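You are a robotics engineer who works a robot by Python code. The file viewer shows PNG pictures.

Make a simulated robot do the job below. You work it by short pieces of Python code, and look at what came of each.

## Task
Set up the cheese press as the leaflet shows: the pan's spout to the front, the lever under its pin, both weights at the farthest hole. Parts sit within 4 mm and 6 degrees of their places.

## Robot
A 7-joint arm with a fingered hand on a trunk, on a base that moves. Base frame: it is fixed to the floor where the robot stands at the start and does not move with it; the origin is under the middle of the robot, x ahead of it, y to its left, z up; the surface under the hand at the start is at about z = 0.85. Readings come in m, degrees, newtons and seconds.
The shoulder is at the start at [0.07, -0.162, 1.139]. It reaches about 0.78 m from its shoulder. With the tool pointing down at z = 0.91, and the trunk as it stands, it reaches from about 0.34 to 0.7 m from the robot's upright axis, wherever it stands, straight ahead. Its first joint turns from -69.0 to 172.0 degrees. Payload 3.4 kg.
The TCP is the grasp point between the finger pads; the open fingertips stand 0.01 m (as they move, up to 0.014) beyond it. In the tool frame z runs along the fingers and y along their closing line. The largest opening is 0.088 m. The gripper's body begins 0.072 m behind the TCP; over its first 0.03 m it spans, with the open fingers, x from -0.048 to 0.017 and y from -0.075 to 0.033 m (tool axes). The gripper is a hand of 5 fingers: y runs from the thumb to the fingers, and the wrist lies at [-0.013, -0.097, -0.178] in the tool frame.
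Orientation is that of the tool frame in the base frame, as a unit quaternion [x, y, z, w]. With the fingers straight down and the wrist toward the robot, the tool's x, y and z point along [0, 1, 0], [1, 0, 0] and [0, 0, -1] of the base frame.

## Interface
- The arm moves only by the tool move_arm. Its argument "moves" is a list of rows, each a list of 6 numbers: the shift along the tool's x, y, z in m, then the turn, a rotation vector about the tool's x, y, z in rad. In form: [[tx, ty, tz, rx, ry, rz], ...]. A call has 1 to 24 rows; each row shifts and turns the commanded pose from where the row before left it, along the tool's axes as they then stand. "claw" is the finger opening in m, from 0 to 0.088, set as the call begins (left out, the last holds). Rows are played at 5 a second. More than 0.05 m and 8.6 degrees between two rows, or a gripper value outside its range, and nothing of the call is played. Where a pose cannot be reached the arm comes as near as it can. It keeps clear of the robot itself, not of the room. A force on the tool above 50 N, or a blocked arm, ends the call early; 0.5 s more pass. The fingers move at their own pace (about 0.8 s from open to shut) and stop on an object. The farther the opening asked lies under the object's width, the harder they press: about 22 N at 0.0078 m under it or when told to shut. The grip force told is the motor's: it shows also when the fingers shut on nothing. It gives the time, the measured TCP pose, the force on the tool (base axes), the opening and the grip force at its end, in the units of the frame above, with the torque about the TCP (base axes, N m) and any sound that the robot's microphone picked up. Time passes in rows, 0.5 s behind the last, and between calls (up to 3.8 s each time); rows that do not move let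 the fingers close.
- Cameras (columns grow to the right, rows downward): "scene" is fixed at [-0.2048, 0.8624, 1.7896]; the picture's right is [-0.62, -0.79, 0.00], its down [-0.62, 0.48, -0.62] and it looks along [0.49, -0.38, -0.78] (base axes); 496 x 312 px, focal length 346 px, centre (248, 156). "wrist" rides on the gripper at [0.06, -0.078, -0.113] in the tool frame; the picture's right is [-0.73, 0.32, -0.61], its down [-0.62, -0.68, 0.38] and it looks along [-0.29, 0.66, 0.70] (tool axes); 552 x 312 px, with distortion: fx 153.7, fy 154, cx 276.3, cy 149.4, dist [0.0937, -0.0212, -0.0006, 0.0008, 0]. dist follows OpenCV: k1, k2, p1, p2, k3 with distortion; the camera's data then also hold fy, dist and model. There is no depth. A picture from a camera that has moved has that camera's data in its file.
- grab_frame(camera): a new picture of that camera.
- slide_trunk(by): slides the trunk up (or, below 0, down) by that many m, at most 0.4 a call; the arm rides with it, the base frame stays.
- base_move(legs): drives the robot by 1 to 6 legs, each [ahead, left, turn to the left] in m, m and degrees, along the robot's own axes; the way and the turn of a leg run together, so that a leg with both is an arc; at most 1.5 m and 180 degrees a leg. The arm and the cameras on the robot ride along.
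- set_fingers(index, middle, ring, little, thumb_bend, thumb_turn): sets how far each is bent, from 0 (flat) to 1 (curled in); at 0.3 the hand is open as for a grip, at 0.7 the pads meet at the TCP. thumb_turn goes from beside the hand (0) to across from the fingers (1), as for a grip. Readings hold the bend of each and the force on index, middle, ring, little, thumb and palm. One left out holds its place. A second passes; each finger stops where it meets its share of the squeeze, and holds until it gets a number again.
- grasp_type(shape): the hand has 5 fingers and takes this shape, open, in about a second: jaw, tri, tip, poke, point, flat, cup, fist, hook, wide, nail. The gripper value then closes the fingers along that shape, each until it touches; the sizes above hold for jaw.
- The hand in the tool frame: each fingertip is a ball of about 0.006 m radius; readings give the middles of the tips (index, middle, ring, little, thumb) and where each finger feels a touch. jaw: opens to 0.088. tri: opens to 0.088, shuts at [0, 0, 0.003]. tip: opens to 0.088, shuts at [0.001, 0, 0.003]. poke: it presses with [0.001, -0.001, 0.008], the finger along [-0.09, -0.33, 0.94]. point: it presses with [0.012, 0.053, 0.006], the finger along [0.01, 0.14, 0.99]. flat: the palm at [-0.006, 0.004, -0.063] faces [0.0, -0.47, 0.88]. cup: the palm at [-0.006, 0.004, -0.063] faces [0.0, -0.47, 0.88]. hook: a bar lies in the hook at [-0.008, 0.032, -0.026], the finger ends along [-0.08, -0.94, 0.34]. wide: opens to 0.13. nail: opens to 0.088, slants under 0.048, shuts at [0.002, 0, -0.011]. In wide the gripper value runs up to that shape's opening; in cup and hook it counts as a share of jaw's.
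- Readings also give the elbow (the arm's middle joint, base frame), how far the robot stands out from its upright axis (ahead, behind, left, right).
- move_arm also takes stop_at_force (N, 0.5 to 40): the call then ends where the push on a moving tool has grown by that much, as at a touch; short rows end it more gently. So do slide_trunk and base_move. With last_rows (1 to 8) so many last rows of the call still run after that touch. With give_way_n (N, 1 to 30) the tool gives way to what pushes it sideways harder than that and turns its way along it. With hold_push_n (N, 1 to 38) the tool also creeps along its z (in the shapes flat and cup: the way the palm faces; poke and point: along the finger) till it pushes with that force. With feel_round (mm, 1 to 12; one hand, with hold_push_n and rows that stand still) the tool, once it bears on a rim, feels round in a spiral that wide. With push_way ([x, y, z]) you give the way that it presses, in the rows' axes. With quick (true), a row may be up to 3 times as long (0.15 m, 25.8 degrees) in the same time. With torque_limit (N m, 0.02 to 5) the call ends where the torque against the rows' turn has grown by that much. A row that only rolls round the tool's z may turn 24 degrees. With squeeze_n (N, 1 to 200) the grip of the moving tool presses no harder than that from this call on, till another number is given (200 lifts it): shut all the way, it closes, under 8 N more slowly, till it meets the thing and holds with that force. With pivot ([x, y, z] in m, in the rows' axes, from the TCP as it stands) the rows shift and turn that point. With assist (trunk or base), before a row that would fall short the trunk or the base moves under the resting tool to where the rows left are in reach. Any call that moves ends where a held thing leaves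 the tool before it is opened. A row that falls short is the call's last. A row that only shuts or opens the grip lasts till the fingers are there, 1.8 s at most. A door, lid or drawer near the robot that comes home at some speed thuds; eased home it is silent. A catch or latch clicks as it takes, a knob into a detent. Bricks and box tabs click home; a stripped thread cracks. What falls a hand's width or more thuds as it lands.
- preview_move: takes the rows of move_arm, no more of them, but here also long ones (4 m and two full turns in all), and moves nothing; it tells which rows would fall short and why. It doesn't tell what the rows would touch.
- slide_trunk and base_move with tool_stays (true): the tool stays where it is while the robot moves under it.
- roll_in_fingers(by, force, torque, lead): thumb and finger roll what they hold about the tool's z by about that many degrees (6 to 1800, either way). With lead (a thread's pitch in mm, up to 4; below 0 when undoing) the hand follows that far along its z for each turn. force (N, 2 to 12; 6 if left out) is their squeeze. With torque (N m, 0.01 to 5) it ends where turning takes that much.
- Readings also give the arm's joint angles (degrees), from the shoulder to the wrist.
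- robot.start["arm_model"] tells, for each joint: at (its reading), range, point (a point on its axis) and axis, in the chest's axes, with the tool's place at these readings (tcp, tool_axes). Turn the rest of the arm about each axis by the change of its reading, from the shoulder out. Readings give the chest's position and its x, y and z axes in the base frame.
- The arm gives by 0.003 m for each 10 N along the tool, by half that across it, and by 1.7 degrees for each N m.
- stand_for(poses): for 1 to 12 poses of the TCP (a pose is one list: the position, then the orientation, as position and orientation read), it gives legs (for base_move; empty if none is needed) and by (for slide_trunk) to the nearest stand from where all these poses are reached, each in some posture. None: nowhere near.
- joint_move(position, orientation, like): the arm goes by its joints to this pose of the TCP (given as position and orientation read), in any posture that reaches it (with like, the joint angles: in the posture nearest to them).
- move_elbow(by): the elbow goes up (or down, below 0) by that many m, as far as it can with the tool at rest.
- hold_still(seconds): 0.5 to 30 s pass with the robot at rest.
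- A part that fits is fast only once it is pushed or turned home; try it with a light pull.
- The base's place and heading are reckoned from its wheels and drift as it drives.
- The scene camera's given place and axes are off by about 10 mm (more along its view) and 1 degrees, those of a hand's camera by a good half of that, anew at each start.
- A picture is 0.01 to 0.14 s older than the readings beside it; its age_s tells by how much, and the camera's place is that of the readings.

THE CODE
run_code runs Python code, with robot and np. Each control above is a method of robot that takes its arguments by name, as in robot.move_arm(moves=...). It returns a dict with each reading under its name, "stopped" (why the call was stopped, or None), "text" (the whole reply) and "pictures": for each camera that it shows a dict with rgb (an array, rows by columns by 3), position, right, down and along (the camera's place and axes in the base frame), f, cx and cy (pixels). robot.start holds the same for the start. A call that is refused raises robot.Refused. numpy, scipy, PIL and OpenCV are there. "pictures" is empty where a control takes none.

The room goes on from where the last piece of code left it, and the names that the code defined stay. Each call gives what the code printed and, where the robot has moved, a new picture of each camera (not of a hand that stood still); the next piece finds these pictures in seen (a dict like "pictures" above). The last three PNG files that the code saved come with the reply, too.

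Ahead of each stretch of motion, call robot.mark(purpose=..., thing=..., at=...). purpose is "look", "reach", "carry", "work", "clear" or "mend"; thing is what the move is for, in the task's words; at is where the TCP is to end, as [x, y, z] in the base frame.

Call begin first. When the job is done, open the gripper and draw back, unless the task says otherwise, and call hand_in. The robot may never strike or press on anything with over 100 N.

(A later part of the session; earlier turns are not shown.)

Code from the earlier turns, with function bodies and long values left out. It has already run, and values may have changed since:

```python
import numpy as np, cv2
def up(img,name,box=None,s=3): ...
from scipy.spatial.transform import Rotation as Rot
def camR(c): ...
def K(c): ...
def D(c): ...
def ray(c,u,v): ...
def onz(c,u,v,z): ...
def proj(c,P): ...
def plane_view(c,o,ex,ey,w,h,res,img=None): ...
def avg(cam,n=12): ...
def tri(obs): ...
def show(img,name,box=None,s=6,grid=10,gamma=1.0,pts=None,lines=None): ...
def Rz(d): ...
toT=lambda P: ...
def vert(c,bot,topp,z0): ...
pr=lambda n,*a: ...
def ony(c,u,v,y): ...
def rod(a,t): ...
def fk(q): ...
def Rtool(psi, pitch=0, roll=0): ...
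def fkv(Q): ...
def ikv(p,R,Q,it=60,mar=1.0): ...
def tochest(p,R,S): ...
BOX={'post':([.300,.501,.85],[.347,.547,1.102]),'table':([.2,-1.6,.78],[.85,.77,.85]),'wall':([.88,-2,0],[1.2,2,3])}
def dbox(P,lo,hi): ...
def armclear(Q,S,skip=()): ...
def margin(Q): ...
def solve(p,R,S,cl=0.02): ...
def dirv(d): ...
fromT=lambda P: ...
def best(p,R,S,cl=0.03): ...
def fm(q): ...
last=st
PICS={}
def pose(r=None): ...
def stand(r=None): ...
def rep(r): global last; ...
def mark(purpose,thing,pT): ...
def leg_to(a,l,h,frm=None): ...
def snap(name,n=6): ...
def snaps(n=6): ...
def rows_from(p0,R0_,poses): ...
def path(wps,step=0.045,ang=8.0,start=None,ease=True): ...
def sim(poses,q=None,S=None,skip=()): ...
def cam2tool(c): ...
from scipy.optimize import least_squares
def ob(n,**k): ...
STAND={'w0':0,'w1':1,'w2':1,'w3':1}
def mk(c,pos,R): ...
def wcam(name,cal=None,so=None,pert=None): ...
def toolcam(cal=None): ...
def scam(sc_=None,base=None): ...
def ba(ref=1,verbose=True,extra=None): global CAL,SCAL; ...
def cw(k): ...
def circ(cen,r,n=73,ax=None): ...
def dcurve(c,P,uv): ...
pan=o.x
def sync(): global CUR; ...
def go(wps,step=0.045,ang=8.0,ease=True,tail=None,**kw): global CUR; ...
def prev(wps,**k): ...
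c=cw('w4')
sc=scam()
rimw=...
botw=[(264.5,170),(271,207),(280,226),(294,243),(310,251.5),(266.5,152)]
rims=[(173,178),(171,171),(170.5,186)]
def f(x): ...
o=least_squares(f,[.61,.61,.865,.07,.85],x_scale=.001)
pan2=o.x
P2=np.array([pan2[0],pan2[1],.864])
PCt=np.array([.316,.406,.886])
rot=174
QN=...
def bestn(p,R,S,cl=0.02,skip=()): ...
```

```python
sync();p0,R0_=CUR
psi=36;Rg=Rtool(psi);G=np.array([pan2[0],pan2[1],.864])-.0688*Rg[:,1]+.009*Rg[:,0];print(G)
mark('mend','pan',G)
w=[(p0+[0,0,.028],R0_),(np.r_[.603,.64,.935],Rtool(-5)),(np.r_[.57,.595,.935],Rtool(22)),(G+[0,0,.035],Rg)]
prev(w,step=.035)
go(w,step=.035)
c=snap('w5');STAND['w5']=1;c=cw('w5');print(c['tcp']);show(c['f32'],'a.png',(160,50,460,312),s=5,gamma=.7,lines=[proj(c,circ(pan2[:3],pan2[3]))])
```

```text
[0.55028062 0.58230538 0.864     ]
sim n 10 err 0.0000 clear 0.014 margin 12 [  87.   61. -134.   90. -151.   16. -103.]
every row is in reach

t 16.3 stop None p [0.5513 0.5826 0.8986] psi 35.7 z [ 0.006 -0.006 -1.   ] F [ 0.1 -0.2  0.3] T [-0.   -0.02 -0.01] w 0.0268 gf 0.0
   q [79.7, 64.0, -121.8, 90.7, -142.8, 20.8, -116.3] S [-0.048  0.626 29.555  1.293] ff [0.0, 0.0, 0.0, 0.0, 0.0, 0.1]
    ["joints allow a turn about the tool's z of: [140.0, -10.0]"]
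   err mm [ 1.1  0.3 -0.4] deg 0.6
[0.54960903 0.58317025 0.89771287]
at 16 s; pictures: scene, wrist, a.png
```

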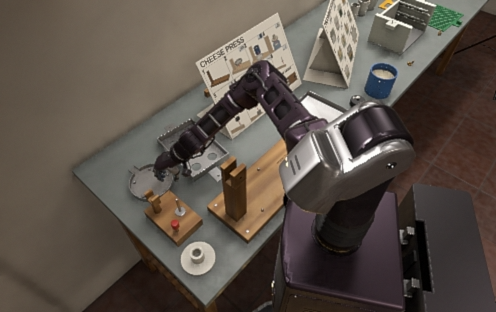

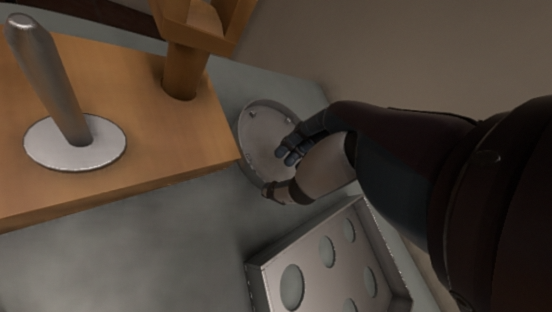

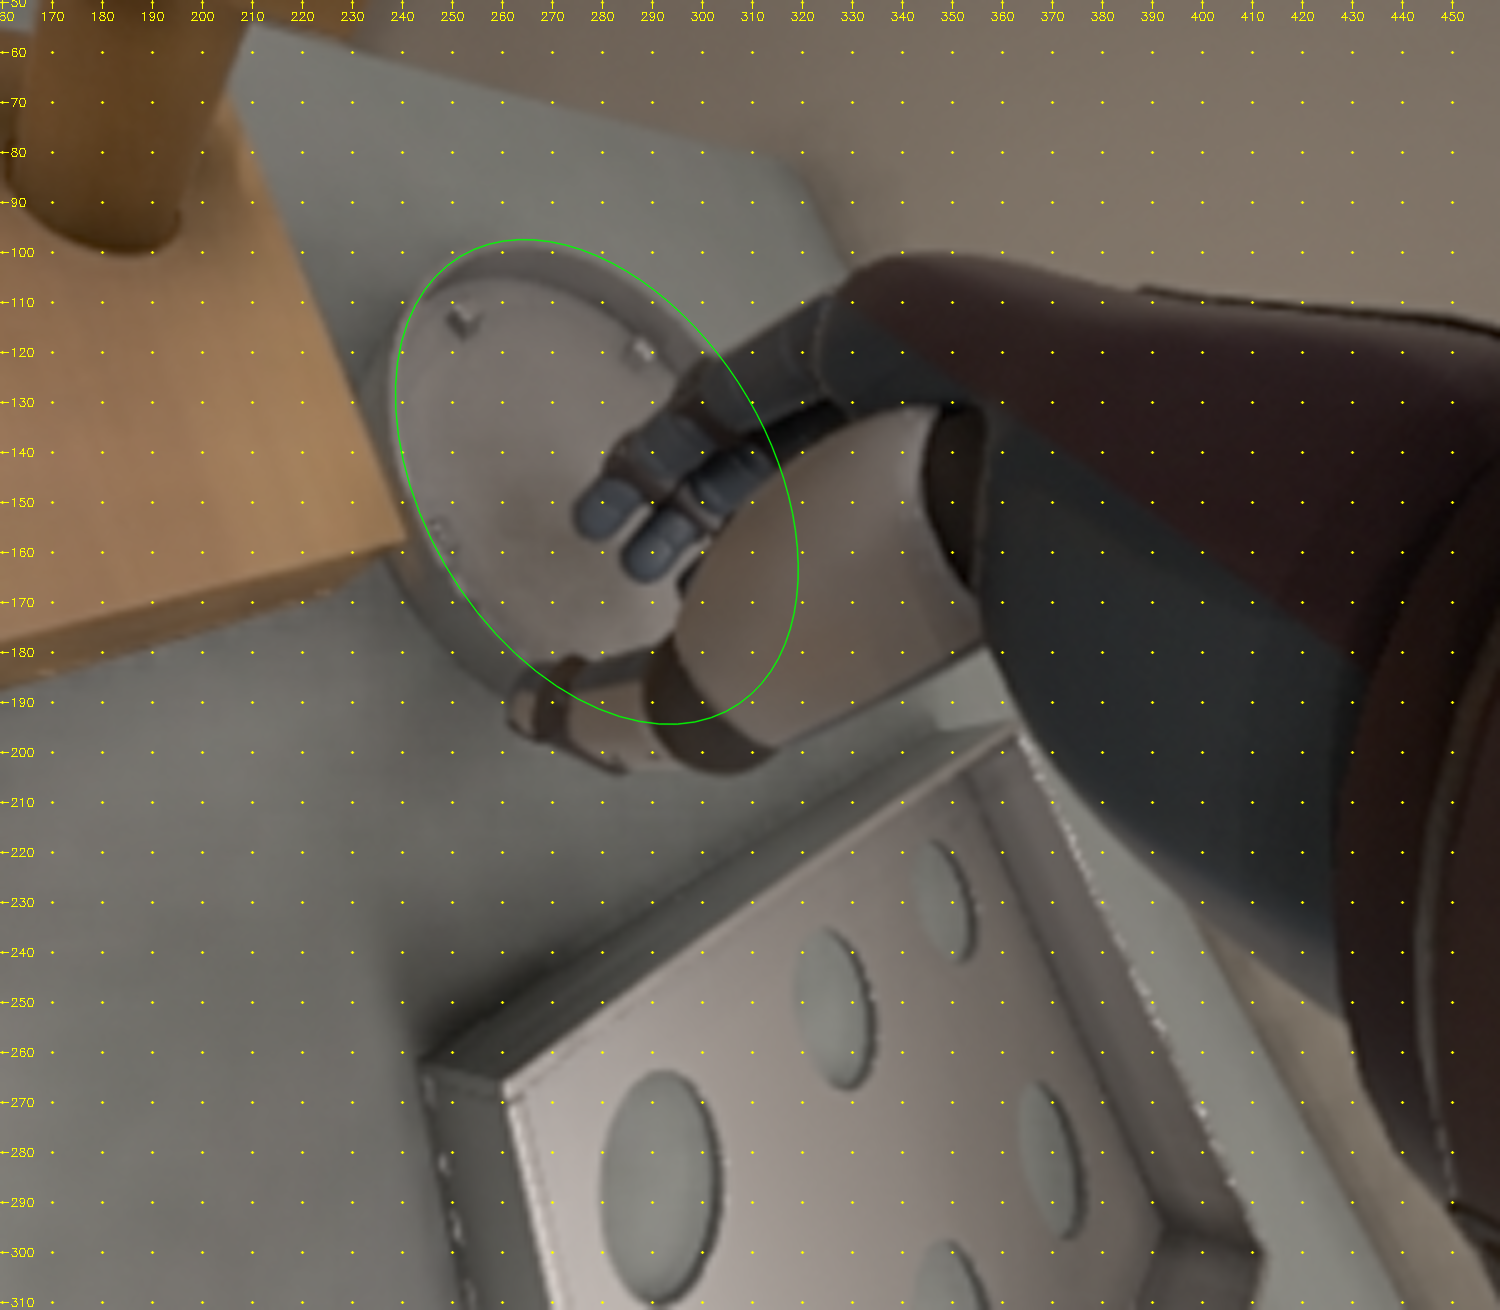

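```python
sync();G[2]=.8640
mark('reach','pan',G)
r=go([(G,Rg)],step=.005,ease=False,stop_at_force=3)
if not r['stopped']:
    rep(robot.move_arm(moves=[[0]*6]*2,claw=0.0));print(last['fingertips'])
c=snap('w6');STAND['w6']=1;c=cw('w6');print(c['tcp']);show(c['f32'],'a.png',(200,50,400,230),s=6,gamma=.7,lines=[proj(c,circ(pan2[:3],pan2[3]))])
```

```text
t 18.2 stop None p [0.5505 0.5823 0.866 ] psi 35.7 z [-0.003 -0.001 -1.   ] F [-0.4  0.3  0.1] T [-0.02 -0.04  0.02] w 0.0268 gf 0.1
   q [71.9, 61.4, -117.6, 85.0, -147.7, 17.4, -112.4] S [-0.048  0.626 29.555  1.293] ff [0.0, 0.1, 0.0, 0.1, 0.1, 0.0]
    ["joints allow a turn about the tool's z of: [140.0, -20.0]"]
   err mm [ 0.2 -0.   2. ] deg 0.3
t 19.8 stop None p [0.5503 0.5824 0.8657] psi 35.8 z [-0.003 -0.001 -1.   ] F [-1.1  0.5  0.3] T [ 0.06 -0.01  0.  ] w 0.0 gf 22.6
   q [71.8, 61.3, -117.6, 85.0, -147.8, 17.4, -112.4] S [-0.047  0.626 29.555  1.293] ff [11.8, 3.2, 2.5, 0.0, 17.4, 0.0]
    ['mean force: [0.02, 0.11, 0.17]', 'touch: [[0.0047, 0.003, 0.0034], [-0.0102, -0.0013, 0.0014], [-0.0234, -0.0007, 0.0014], -, [-0.0006, -0.0009, 0.0009]]', "joints allow a turn about the tool's z of: [140.0, -20.0]"]
[[0.0027, 0.0061, 0.0045], [-0.0097, 0.0027, 0.0022], [-0.0225, 0.0036, 0.0012], [-0.0359, 0.0031, -0.0106], [0.001, -0.0039, 0.0012]]
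[0.54954049 0.58273441 0.86614952]
at 20 s; pictures: scene, wrist, a.png
```

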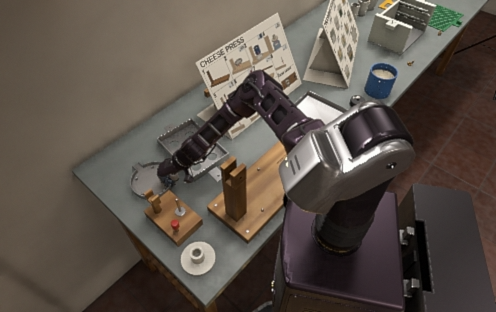

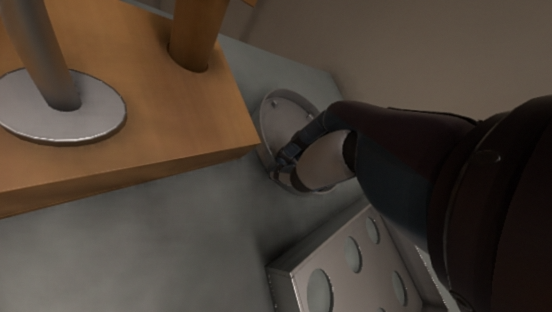

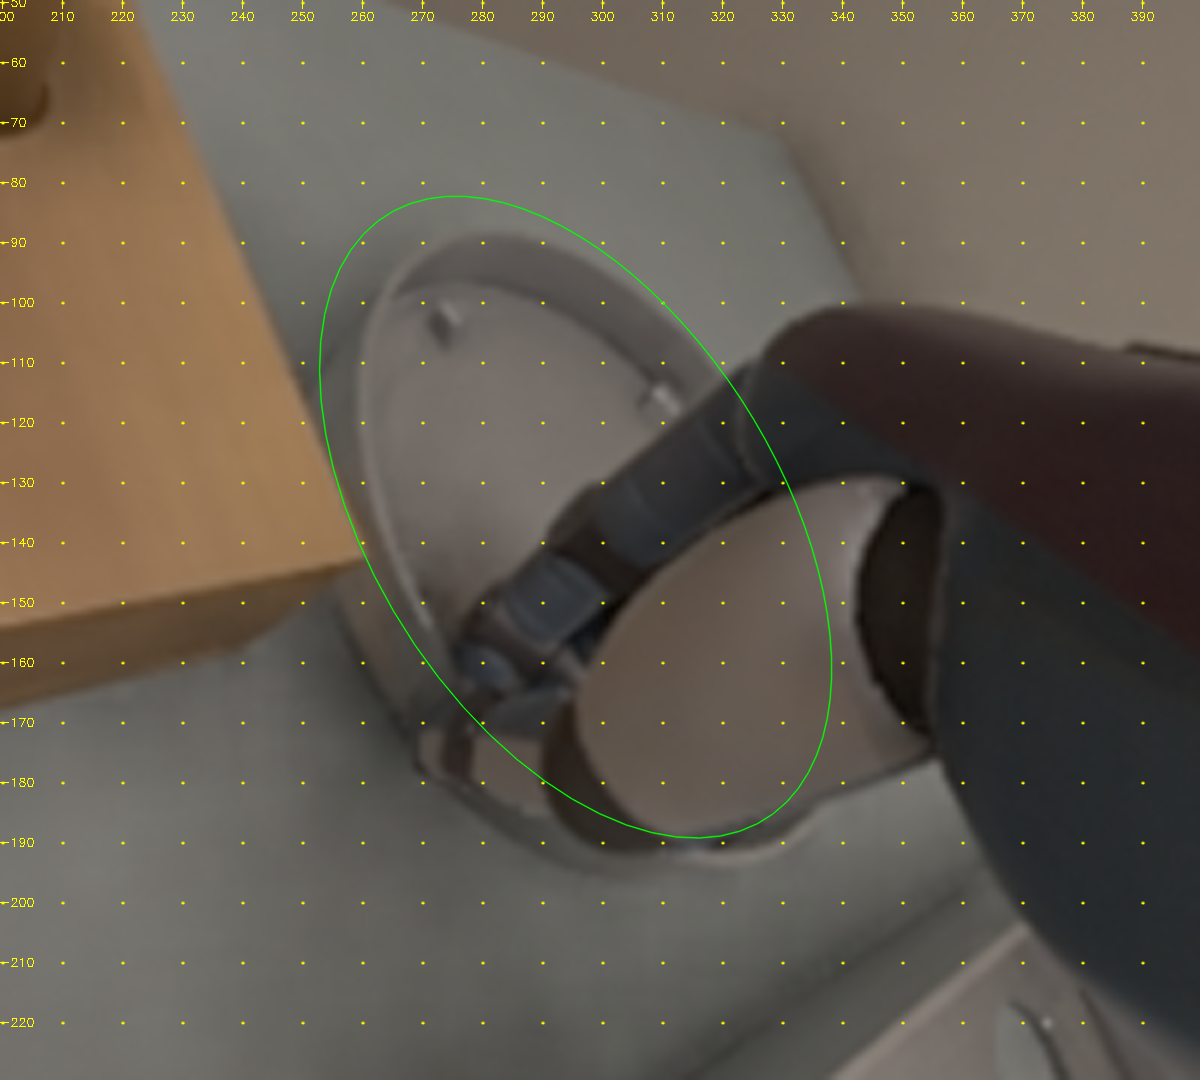

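```python
sync();p0,R0_=CUR
mark('carry','pan',PCt-.0688*dirv(210))
go([(p0+[0,0,.006],R0_),(p0+[.002,-.006,.05],R0_)],step=.012)
print(last['fingertips'])
c=snap('w7');STAND['w7']=1;c=cw('w7');print(c['tcp']);show(c['f32'],'a.png',(200,50,400,230),s=6,gamma=.7)
```

```text
t 21.4 stop None p [0.5513 0.5749 0.9166] psi 35.7 z [-0.004  0.    -1.   ] F [-0.8  0.1 -0.8] T [-0.04  0.03  0.01] w 0.0 gf 21.9
   q [84.4, 66.3, -124.7, 92.7, -136.8, 20.7, -121.7] S [-0.047  0.626 29.555  1.293] ff [14.6, 3.9, 3.2, 0.0, 21.0, 0.0]
    ['touch: [[0.006, 0.0041, 0.0032], [-0.0082, -0.0002, 0.0012], [-0.0232, 0.0007, -0.0012], -, [0.0002, -0.0003, 0.0015]]', "joints allow a turn about the tool's z of: [140.0, -10.0]"]
   err mm [-0.2 -1.8  0.5] deg 0.4
[[0.0051, 0.0074, 0.0041], [-0.0086, 0.0034, 0.0019], [-0.0225, 0.0036, 0.0012], [-0.0359, 0.0031, -0.0106], [0.0024, -0.0031, 0.0008]]
[0.55107088 0.57555412 0.91591401]
at 21 s; pictures: scene, wrist, a.png
```

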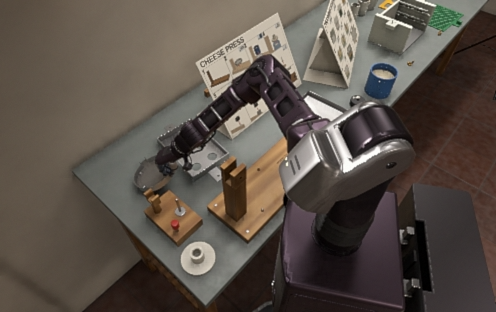

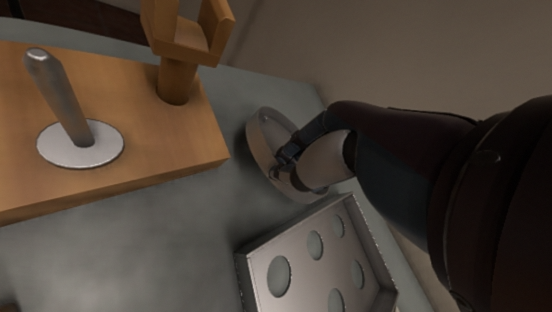

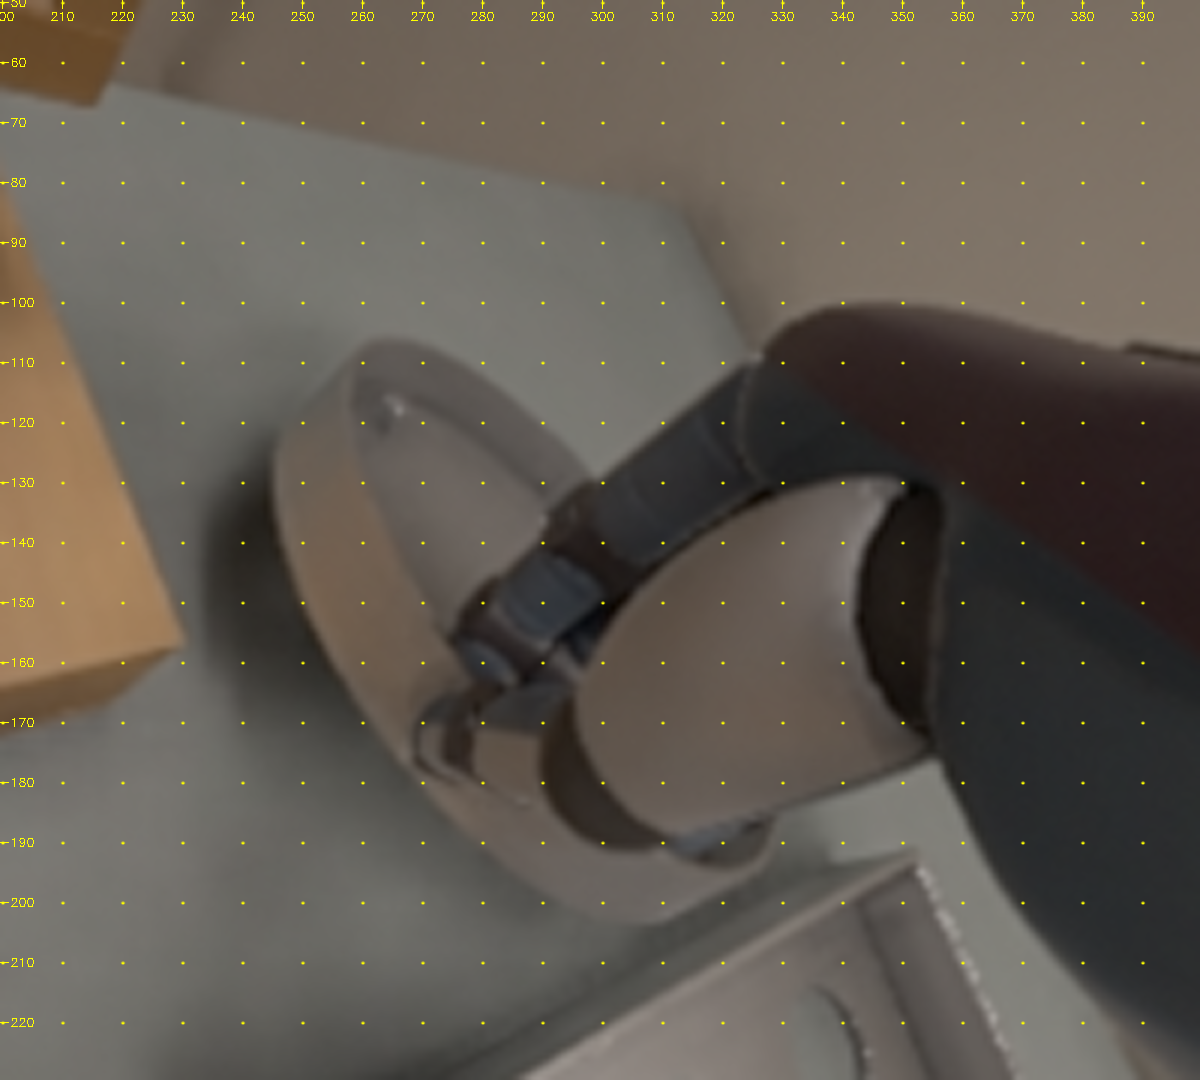

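```python
def fitpan(c,rimw,botw,x0,h=.018,r=.0704):
    def mod(x):
        A=Rot.from_rotvec([x[3],x[4],0]).as_matrix();return circ(x[:3],r,ax=A),circ(x[:3]-h*A[:,2],r,ax=A),A
    def f(x):
        a,b,A=mod(x);return np.r_[dcurve(c,a,rimw),dcurve(c,b,botw) if botw else []]
    o=least_squares(f,x0,x_scale=[.001]*3+[.01]*2);a,b,A=mod(o.x)
    print('centre',o.x[:3].round(4),'normal',A[:,2].round(3),'tilt %.1f'%np.degrees(np.arccos(A[2,2])),'lowest',b[:,2].min().round(4),'rms %.2f'%o.fun.std())
    print('in tool',(c['Rt'].T@(o.x[:3]-c['tcp'])).round(4),(c['Rt'].T@A[:,2]).round(3));return o.x,a,b,A
c=cw('w7')
x,a,b,A=fitpan(c,[(259,111),(264,106),(275,109),(288,118),(297,127),(258,120),(262.5,136),(270,151),(328.7,188),(325,193.8),(318,194.8)],[(245.3,128),(247,140),(253,155),(262,170),(272,182),(285,194),(297,202),(307,203.5)],[.61,.61,.89,-.2,.3])
show(c['f32'],'a.png',(225,85,355,220),s=8,gamma=.7,lines=[proj(c,a),proj(c,b)])
c=cw('w6');fitpan(c,[(259.3,113),(261,103),(268,93),(280,88.5),(293,92),(310,105),(261,130),(266,145),(322,194),(332,189)],[(256,153),(262,165),(290,192)],[.61,.61,.868,0,0])
```

```text
centre [0.6185 0.5961 0.894 ] normal [0.293 0.152 0.944] tilt 19.3 lowest 0.8538 rms 0.87
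in tool [-0.023   0.0668  0.0214] [-0.044  0.32  -0.946]
centre [0.6162 0.6084 0.8659] normal [0.038 0.003 0.999] tilt 2.2 lowest 0.8452 rms 0.22
in tool [-0.0184  0.069  -0.0001] [-0.017  0.027 -0.999]
at 21 s; pictures: a.png
```

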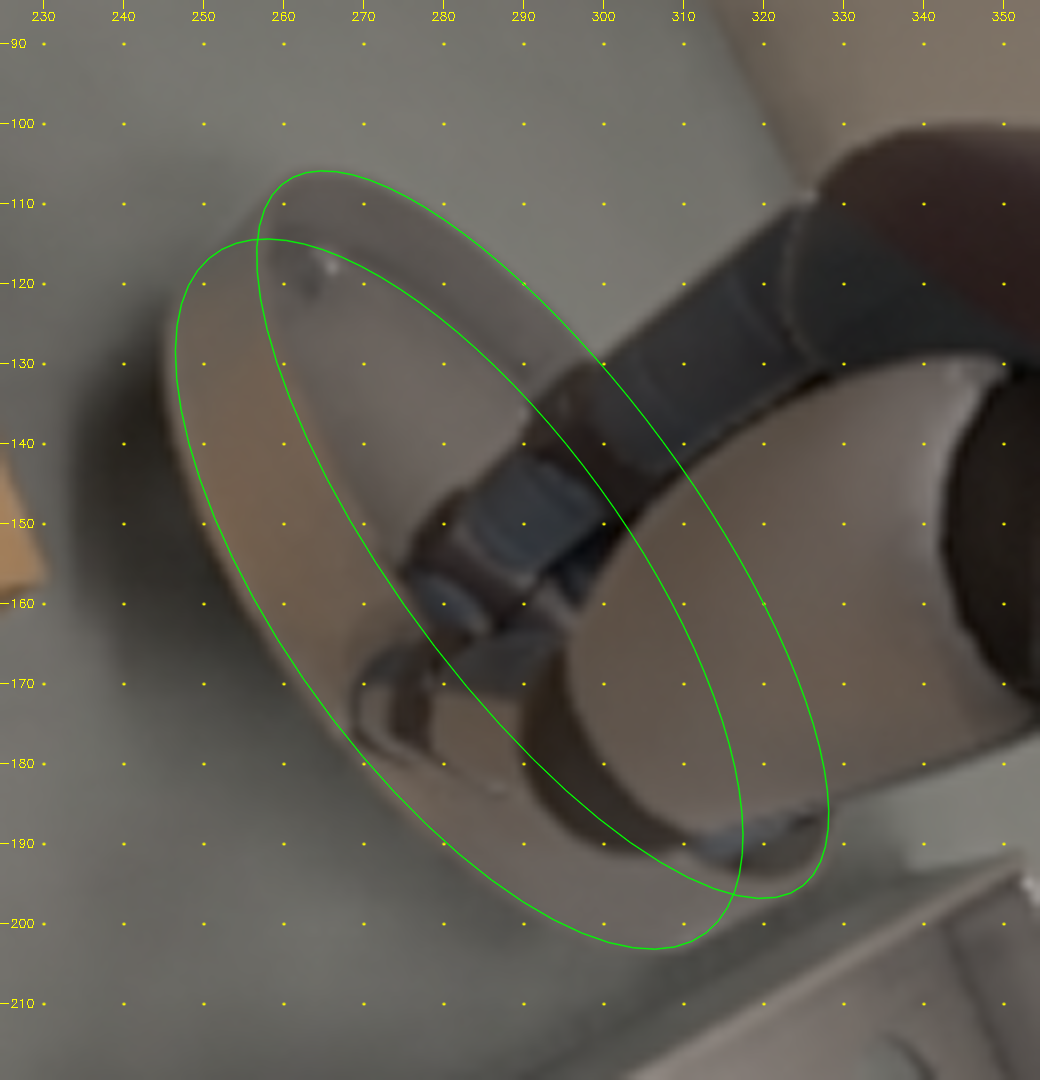

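```python
P3=np.array([.6162,.6084,.862])
for S in [(-.048,.626,29.55,1.293),(-.048,.626,29.55,1.36)]:
    print(S)
    for psi in (65,80,94,119):
        print('  ',psi,fm(bestn(P3+.0688*dirv(psi),Rtool(psi,-8),S,.0)),psi-175,fm(bestn(PCt+.0688*dirv(psi-175),Rtool(psi-175,-8),S,.0)))
```

```text
(-0.048, 0.626, 29.55, 1.293)
   65 None -110 (16, [-49, 100, -16, 123, -124, 63, 13])
   80 None -95 (17, [-49, 100, -18, 123, -133, 63, 4])
   94 None -81 (16, [-50, 102, -19, 123, -141, 61, -3])
   119 None -56 (17, [-30, 97, -34, 123, 26, -61, 155])
(-0.048, 0.626, 29.55, 1.36)
   65 None -110 (19, [55, 80, -124, 111, -128, 62, 12])
   80 None -95 (18, [56, 81, -125, 111, -137, 62, 3])
   94 None -81 (19, [57, 81, -126, 111, -145, 62, -6])
   119 None -56 (19, [22, 83, -88, 110, 22, -60, 153])
at 21 s; pictures: none, as the robot has not moved
```

```python
sync();p0,R0_=CUR
go([(p0+[.002,-.002,.02],R0_)],step=.006,ease=False)
print(last['fingertips'])
c=snap('w8');STAND['w8']=1;c=cw('w8');print(c['tcp']);show(np.hstack([PICS['w7']['f32'][70:220,225:355],c['f32'][70:220,225:355]]),'b.png',s=6,gamma=.7,grid=0);show(c['f32'],'a.png',(225,85,355,220),s=8,gamma=.7)
```

```text
t 22.5 stop None p [0.5541 0.5733 0.9359] psi 35.8 z [ 0.     0.004 -1.   ] F [ 0.8  0.3 -1.7] T [-0.03  0.1  -0.02] w 0.0 gf 22.2
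   q [89.3, 68.0, -126.9, 94.8, -131.7, 21.7, -126.4] S [-0.047  0.626 29.555  1.293] ff [16.0, 3.9, 3.7, 0.1, 22.7, 0.1]
    ['touch: [[0.0058, 0.0053, 0.0012], [-0.01, 0.0006, -0.0001], [-0.0244, 0.0001, -0.0013], -, [-0.0004, -0.001, 0.0035]]', "joints allow a turn about the tool's z of: [140.0, 0.0]"]
   err mm [ 1.  -0.3 -0. ] deg 0.5
[[0.0051, 0.0074, 0.0041], [-0.0092, 0.0038, 0.0008], [-0.0241, 0.0039, 0.001], [-0.0359, 0.0031, -0.0106], [0.0011, -0.0043, 0.0015]]
[0.55328068 0.57365475 0.93582672]
at 23 s; pictures: scene, wrist, b.png, a.png
```

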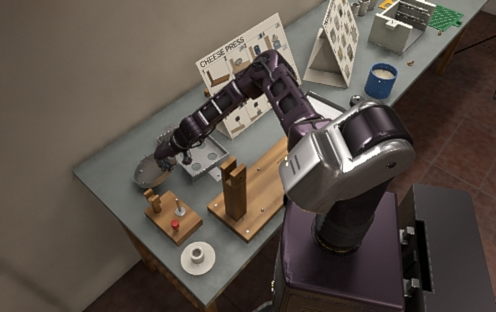

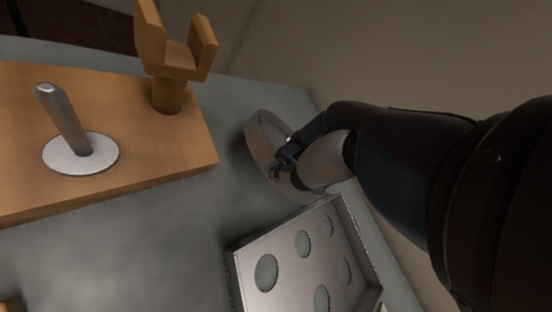

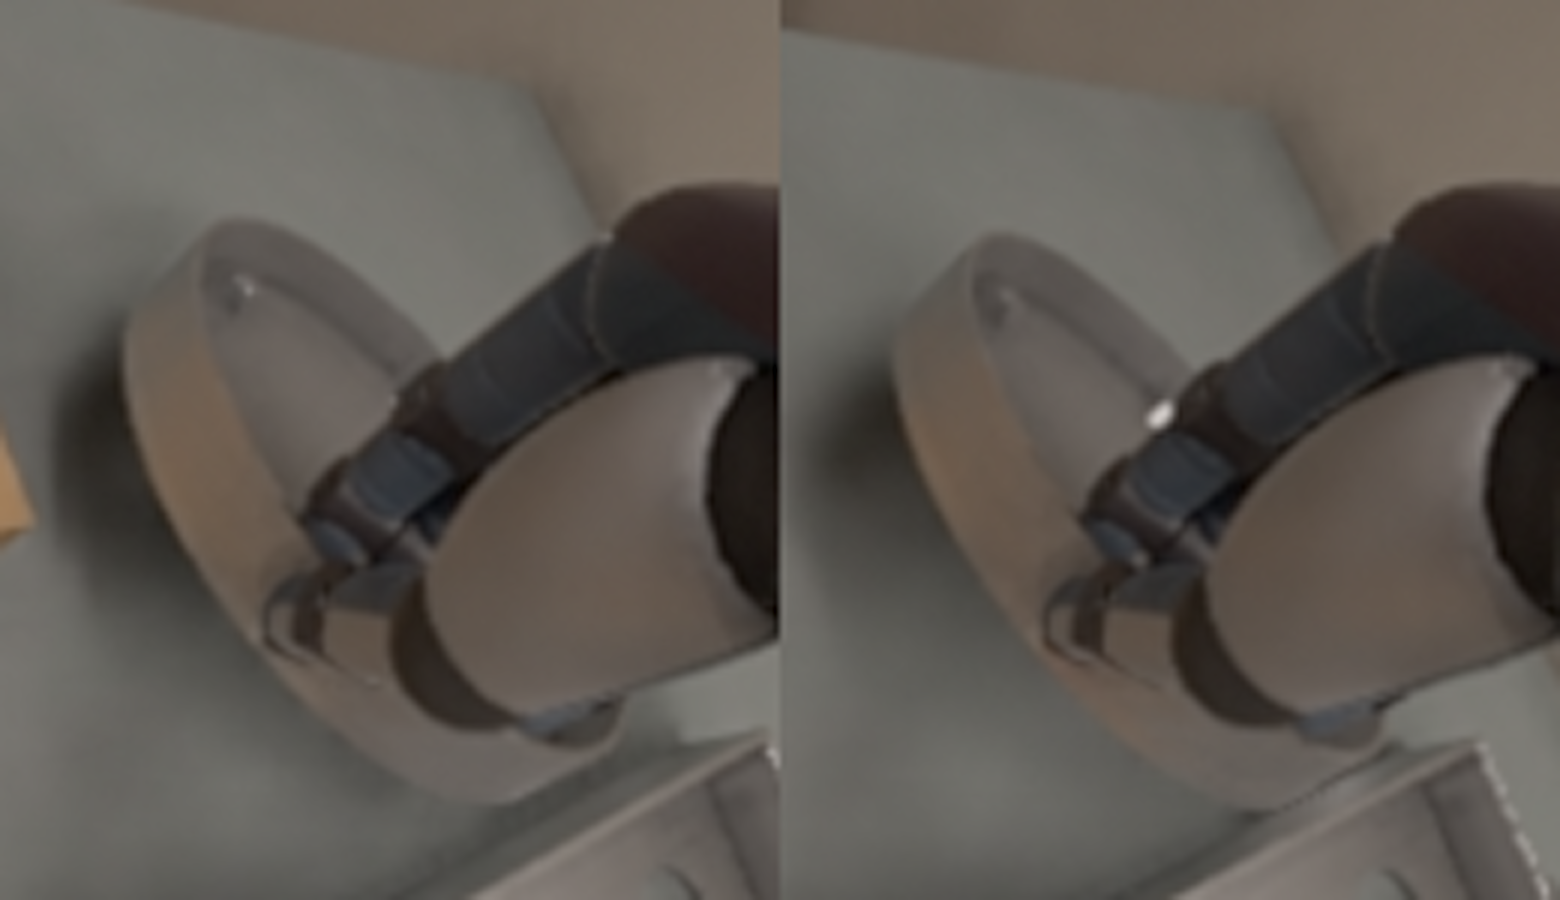

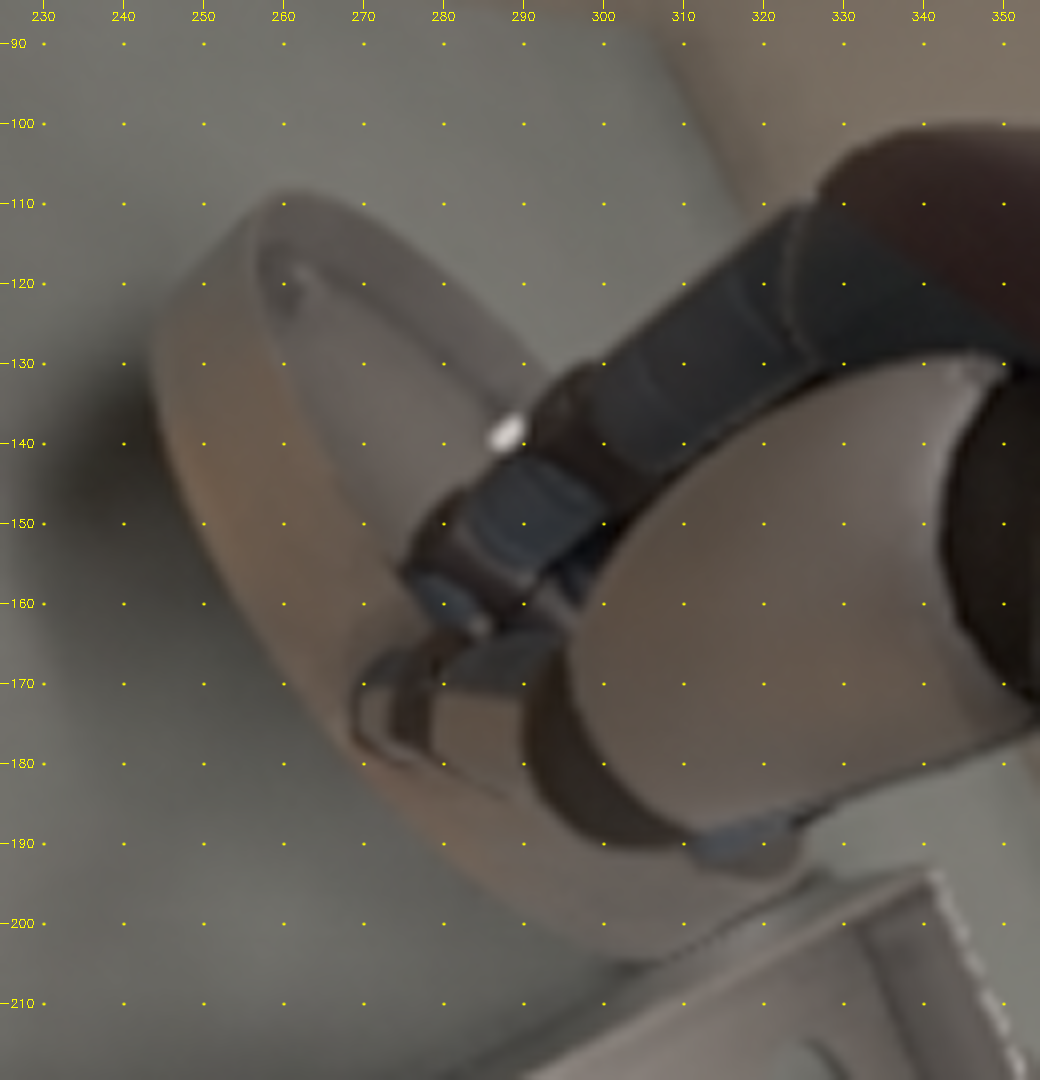

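```python
def panfit2(c,rimw,botw,studs,x0,r=.0704):
    # x: centre of rim top, rotvec tilt(2), spout yaw, h
    def mod(x):
        A=Rot.from_rotvec([x[3],x[4],0]).as_matrix()@Rz(np.degrees(x[5]));return circ(x[:3],r,ax=A),circ(x[:3]-x[6]*A[:,2],r,ax=A),A
    def f(x):
        a,b,A=mod(x);e=[(proj(c,x[:3]+A@(.0575*dirv(an)+[0,0,-.007]))[0]-uv) for an,uv in studs]
        return np.r_[dcurve(c,a,rimw),dcurve(c,b,botw) if botw else [],.7*np.ravel(e),(x[6]-.018)/.001]
    o=least_squares(f,x0,x_scale=[.001]*3+[.01]*3+[.001]);a,b,A=mod(o.x)
    print('centre',o.x[:3].round(4),'normal',A[:,2].round(3),'tilt %.1f spout %.1f h %.4f'%(np.degrees(np.arccos(A[2,2])),np.degrees(o.x[5]),o.x[6]),'lowest',b[:,2].min().round(4),'rms %.2f'%o.fun.std())
    print('in tool',(c['Rt'].T@(o.x[:3]-c['tcp'])).round(4),(c['Rt'].T@A).round(3).T.tolist());return o.x,a,b,A
c=cw('w6');x6=panfit2(c,[(259.3,113),(261,103),(268,93),(280,88.5),(293,92),(310,105),(261,130),(266,145),(322,194),(332,189)],[(256,153),(262,165),(290,192)],[(108,(274.3,101.3)),(36,(310,115.5))],[.61,.61,.868,0,0,0,.018])
c=cw('w8');x8,a,b,A8=panfit2(c,[(256.5,112),(261,107.8),(270,110.5),(283,120.5),(293,129.5),(256.3,120),(260.5,134),(268,149),(325,189),(323,193.3),(318,194.5)],[(243.3,130),(245.3,141),(251,154),(261,169),(272,183),(285,195.5),(297,203),(306,205)],[(108,(262.5,118.5)),(36,(288,138.7))],[.61,.61,.90,-.2,.3,0,.018])
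show(c['f32'],'a.png',(225,85,355,220),s=8,gamma=.7,lines=[proj(c,a),proj(c,b)])
sync();p0,R0_=CUR
S=stand();S2=(S[0],S[1],S[2],S[3]+.09);st_=(p0+[0,0,.09],R0_)
w=[(np.r_[.53,.55,1.03],Rtool(-15)),(np.r_[.46,.48,1.02],Rtool(-75)),(np.r_[.385,.43,.985],Rtool(-138))]
rows,ps=path(w,start=st_);q=sim(ps,S=S2)
rows,ps=path([(np.r_[.385,.43,.886],Rtool(-138))],start=ps[-1]);sim(ps,q=q,S=S2)
```

```text
centre [0.616  0.6085 0.8661] normal [0.037 0.004 0.999] tilt 2.1 spout 0.4 h 0.0180 lowest 0.8456 rms 0.37
in tool [-0.0183  0.0689 -0.0003] [[-0.582, 0.812, 0.031], [0.813, 0.583, 0.004], [-0.015, 0.027, -1.0]]
centre [0.6191 0.595  0.9093] normal [0.362 0.169 0.917] tilt 23.6 spout -4.9 h 0.0195 lowest 0.8633 rms 0.87
in tool [-0.0217  0.0658  0.0263] [[-0.644, 0.685, 0.34], [0.762, 0.614, 0.205], [-0.068, 0.392, -0.918]]
sim n 23 err 0.0023 clear 0.030 margin 2 [  92.   63. -142.   98.  -83.   75.   17.]
sim n 4 err 0.0000 clear 0.030 margin 6 [  72.   51. -139.   78.  -78.   62.   10.]
at 23 s; pictures: a.png
```

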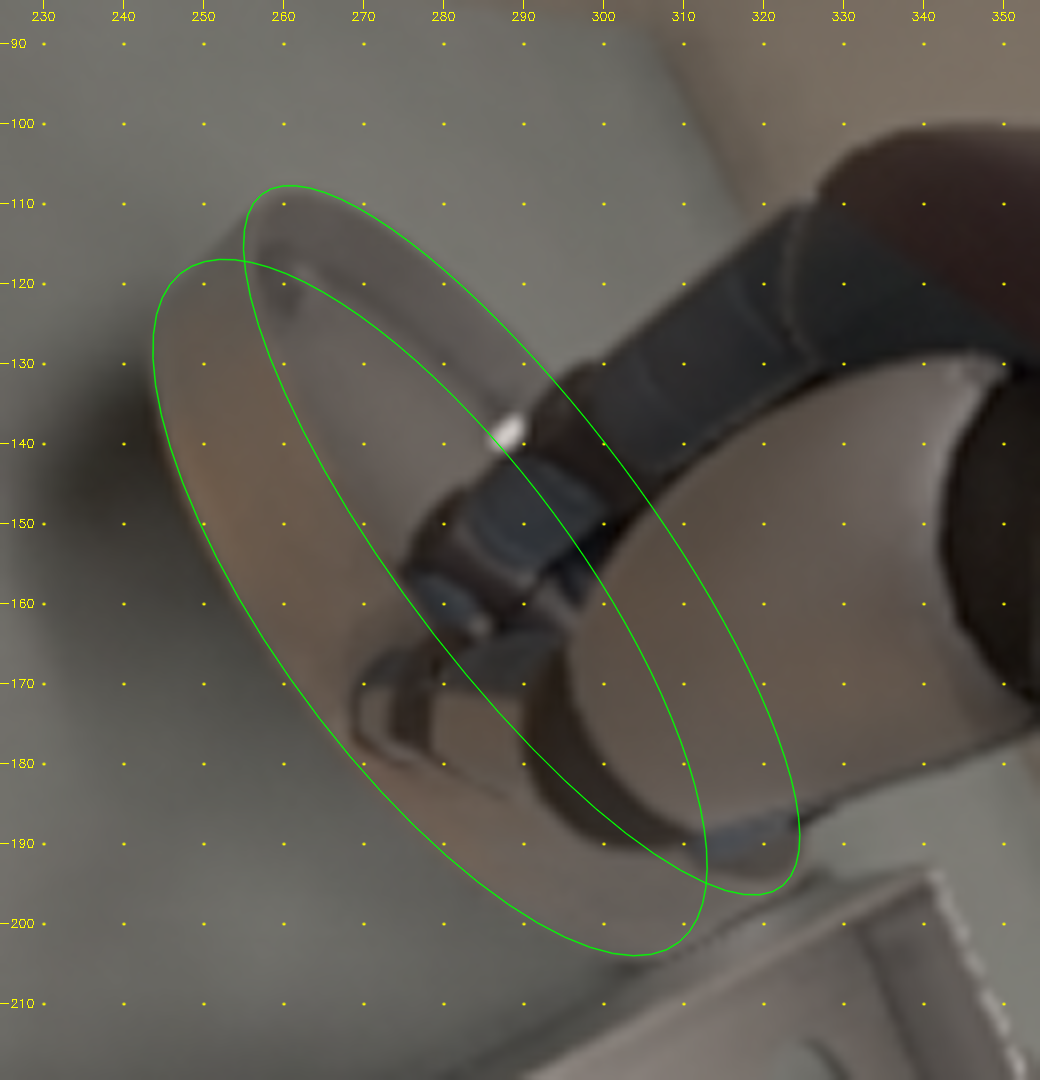

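```python
mark('carry','pan',[.385,.43,.886])
rep(robot.slide_trunk(by=0.13));sync()
w=[(np.r_[.52,.545,1.02],Rtool(-15)),(np.r_[.45,.48,.995],Rtool(-75)),(np.r_[.385,.428,.975],Rtool(-143))]
prev(w)
c=snap('w9');STAND['w9']=1;show(c['f32'],'a.png',s=3,gamma=.7,grid=20)
```

```text
t 24.6 stop None p [0.5546 0.5731 1.0655] psi 35.7 z [-0.001  0.006 -1.   ] F [ 0.1 -0.2 -2. ] T [-0.07  0.09 -0.02] w 0.0 gf 21.9
   q [86.9, 68.0, -124.3, 94.3, -131.6, 22.1, -127.2] S [-0.047  0.625 29.555  1.428] ff [15.6, 3.7, 4.0, 0.0, 23.2, 0.1]
    ['touch: [[0.0056, 0.0048, 0.0007], [-0.0082, -0.0003, 0.0003], [-0.0231, 0.0002, -0.0002], -, [0.0, -0.0011, 0.0031]]']
sim n 24 err 0.0000 clear 0.031 margin 2 [  70.   62. -122.   87.  -85.   75.   16.]
every row is in reach
at 25 s; pictures: scene, wrist, a.png
```

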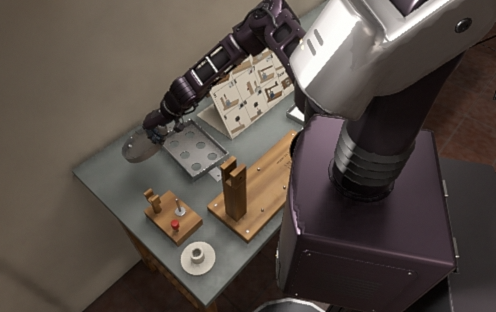

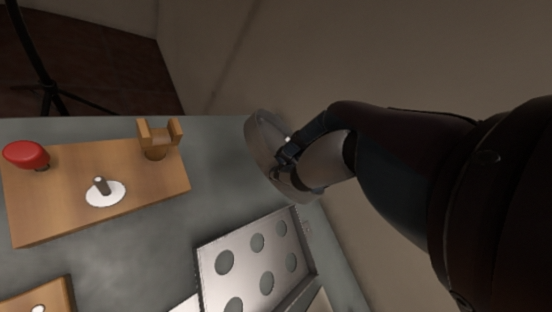

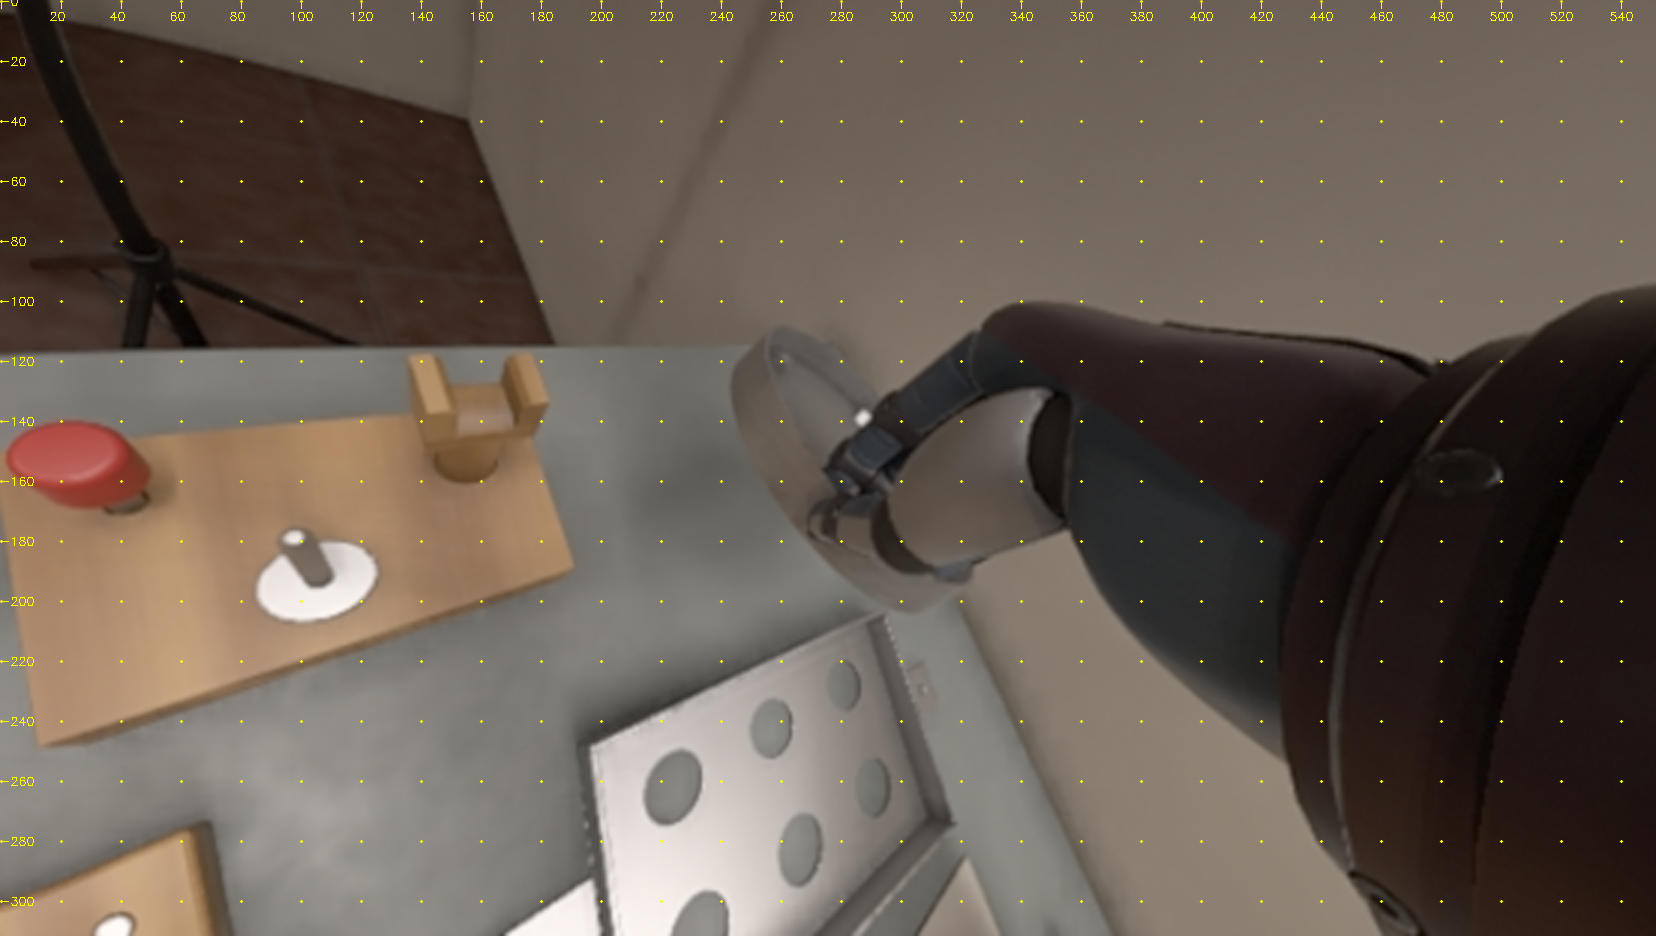

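```python
go(w[:2],ang=6.5,step=.03)
c=snap('w10');STAND['w10']=1;show(c['f32'],'a.png',s=3,gamma=.7,grid=20)
print(last['fingertips'])
if last['grip_force']>15 and last['finger forces'][4]>10:
    sync();go([(np.r_[.392,.425,.975],Rtool(-143))],ang=6.5,step=.03)
    c=snap('w11');STAND['w11']=1;show(c['f32'],'b.png',s=3,gamma=.7,grid=20)
```

```text
t 28.8 stop None p [0.4512 0.4785 0.998 ] psi -74.9 z [ 0.01  -0.004 -1.   ] F [-0.3  0.2 -2.1] T [0.13 0.01 0.02] w 0.0 gf 22.4
   q [76.0, 57.0, -126.1, 100.7, -124.6, 81.5, -14.0] S [-0.048  0.625 29.555  1.428] ff [17.2, 3.4, 6.3, 0.0, 25.1, 0.0]
    ['touch: [[0.0075, 0.0038, 0.0013], [-0.0099, 0.0001, 0.0008], [-0.0255, 0.0017, -0.0007], -, [-0.0004, -0.0021, 0.003]]', "joints allow a turn about the tool's z of: [360.0, -50.0]"]
   err mm [ 1.2 -1.5  3. ] deg 0.6
[[0.0075, 0.0059, 0.0037], [-0.0092, 0.0038, 0.0008], [-0.0242, 0.0049, -0.0002], [-0.0359, 0.0031, -0.0106], [0.0001, -0.0051, 0.0018]]
t 31.6 stop None p [0.3906 0.4272 0.9752] psi -143.1 z [-0.003 -0.001 -1.   ] F [ 0.5  0.  -1.3] T [ 0.01 -0.1   0.02] w 0.0 gf 22.1
   q [70.7, 61.6, -122.8, 84.9, -84.3, 75.4, 14.8] S [-0.048  0.625 29.555  1.427] ff [14.8, 4.2, 4.7, 0.1, 23.1, 0.0]
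    ['touch: [[0.0061, 0.0045, 0.0009], [-0.0089, -0.0003, 0.0001], [-0.0247, 0.0008, -0.0018], -, [-0.0016, -0.0022, 0.0028]]', "joints allow a turn about the tool's z of: [150.0, -100.0]"]
   err mm [-1.4  2.2  0.2] deg 0.2
at 32 s; pictures: scene, wrist, a.png, b.png
```

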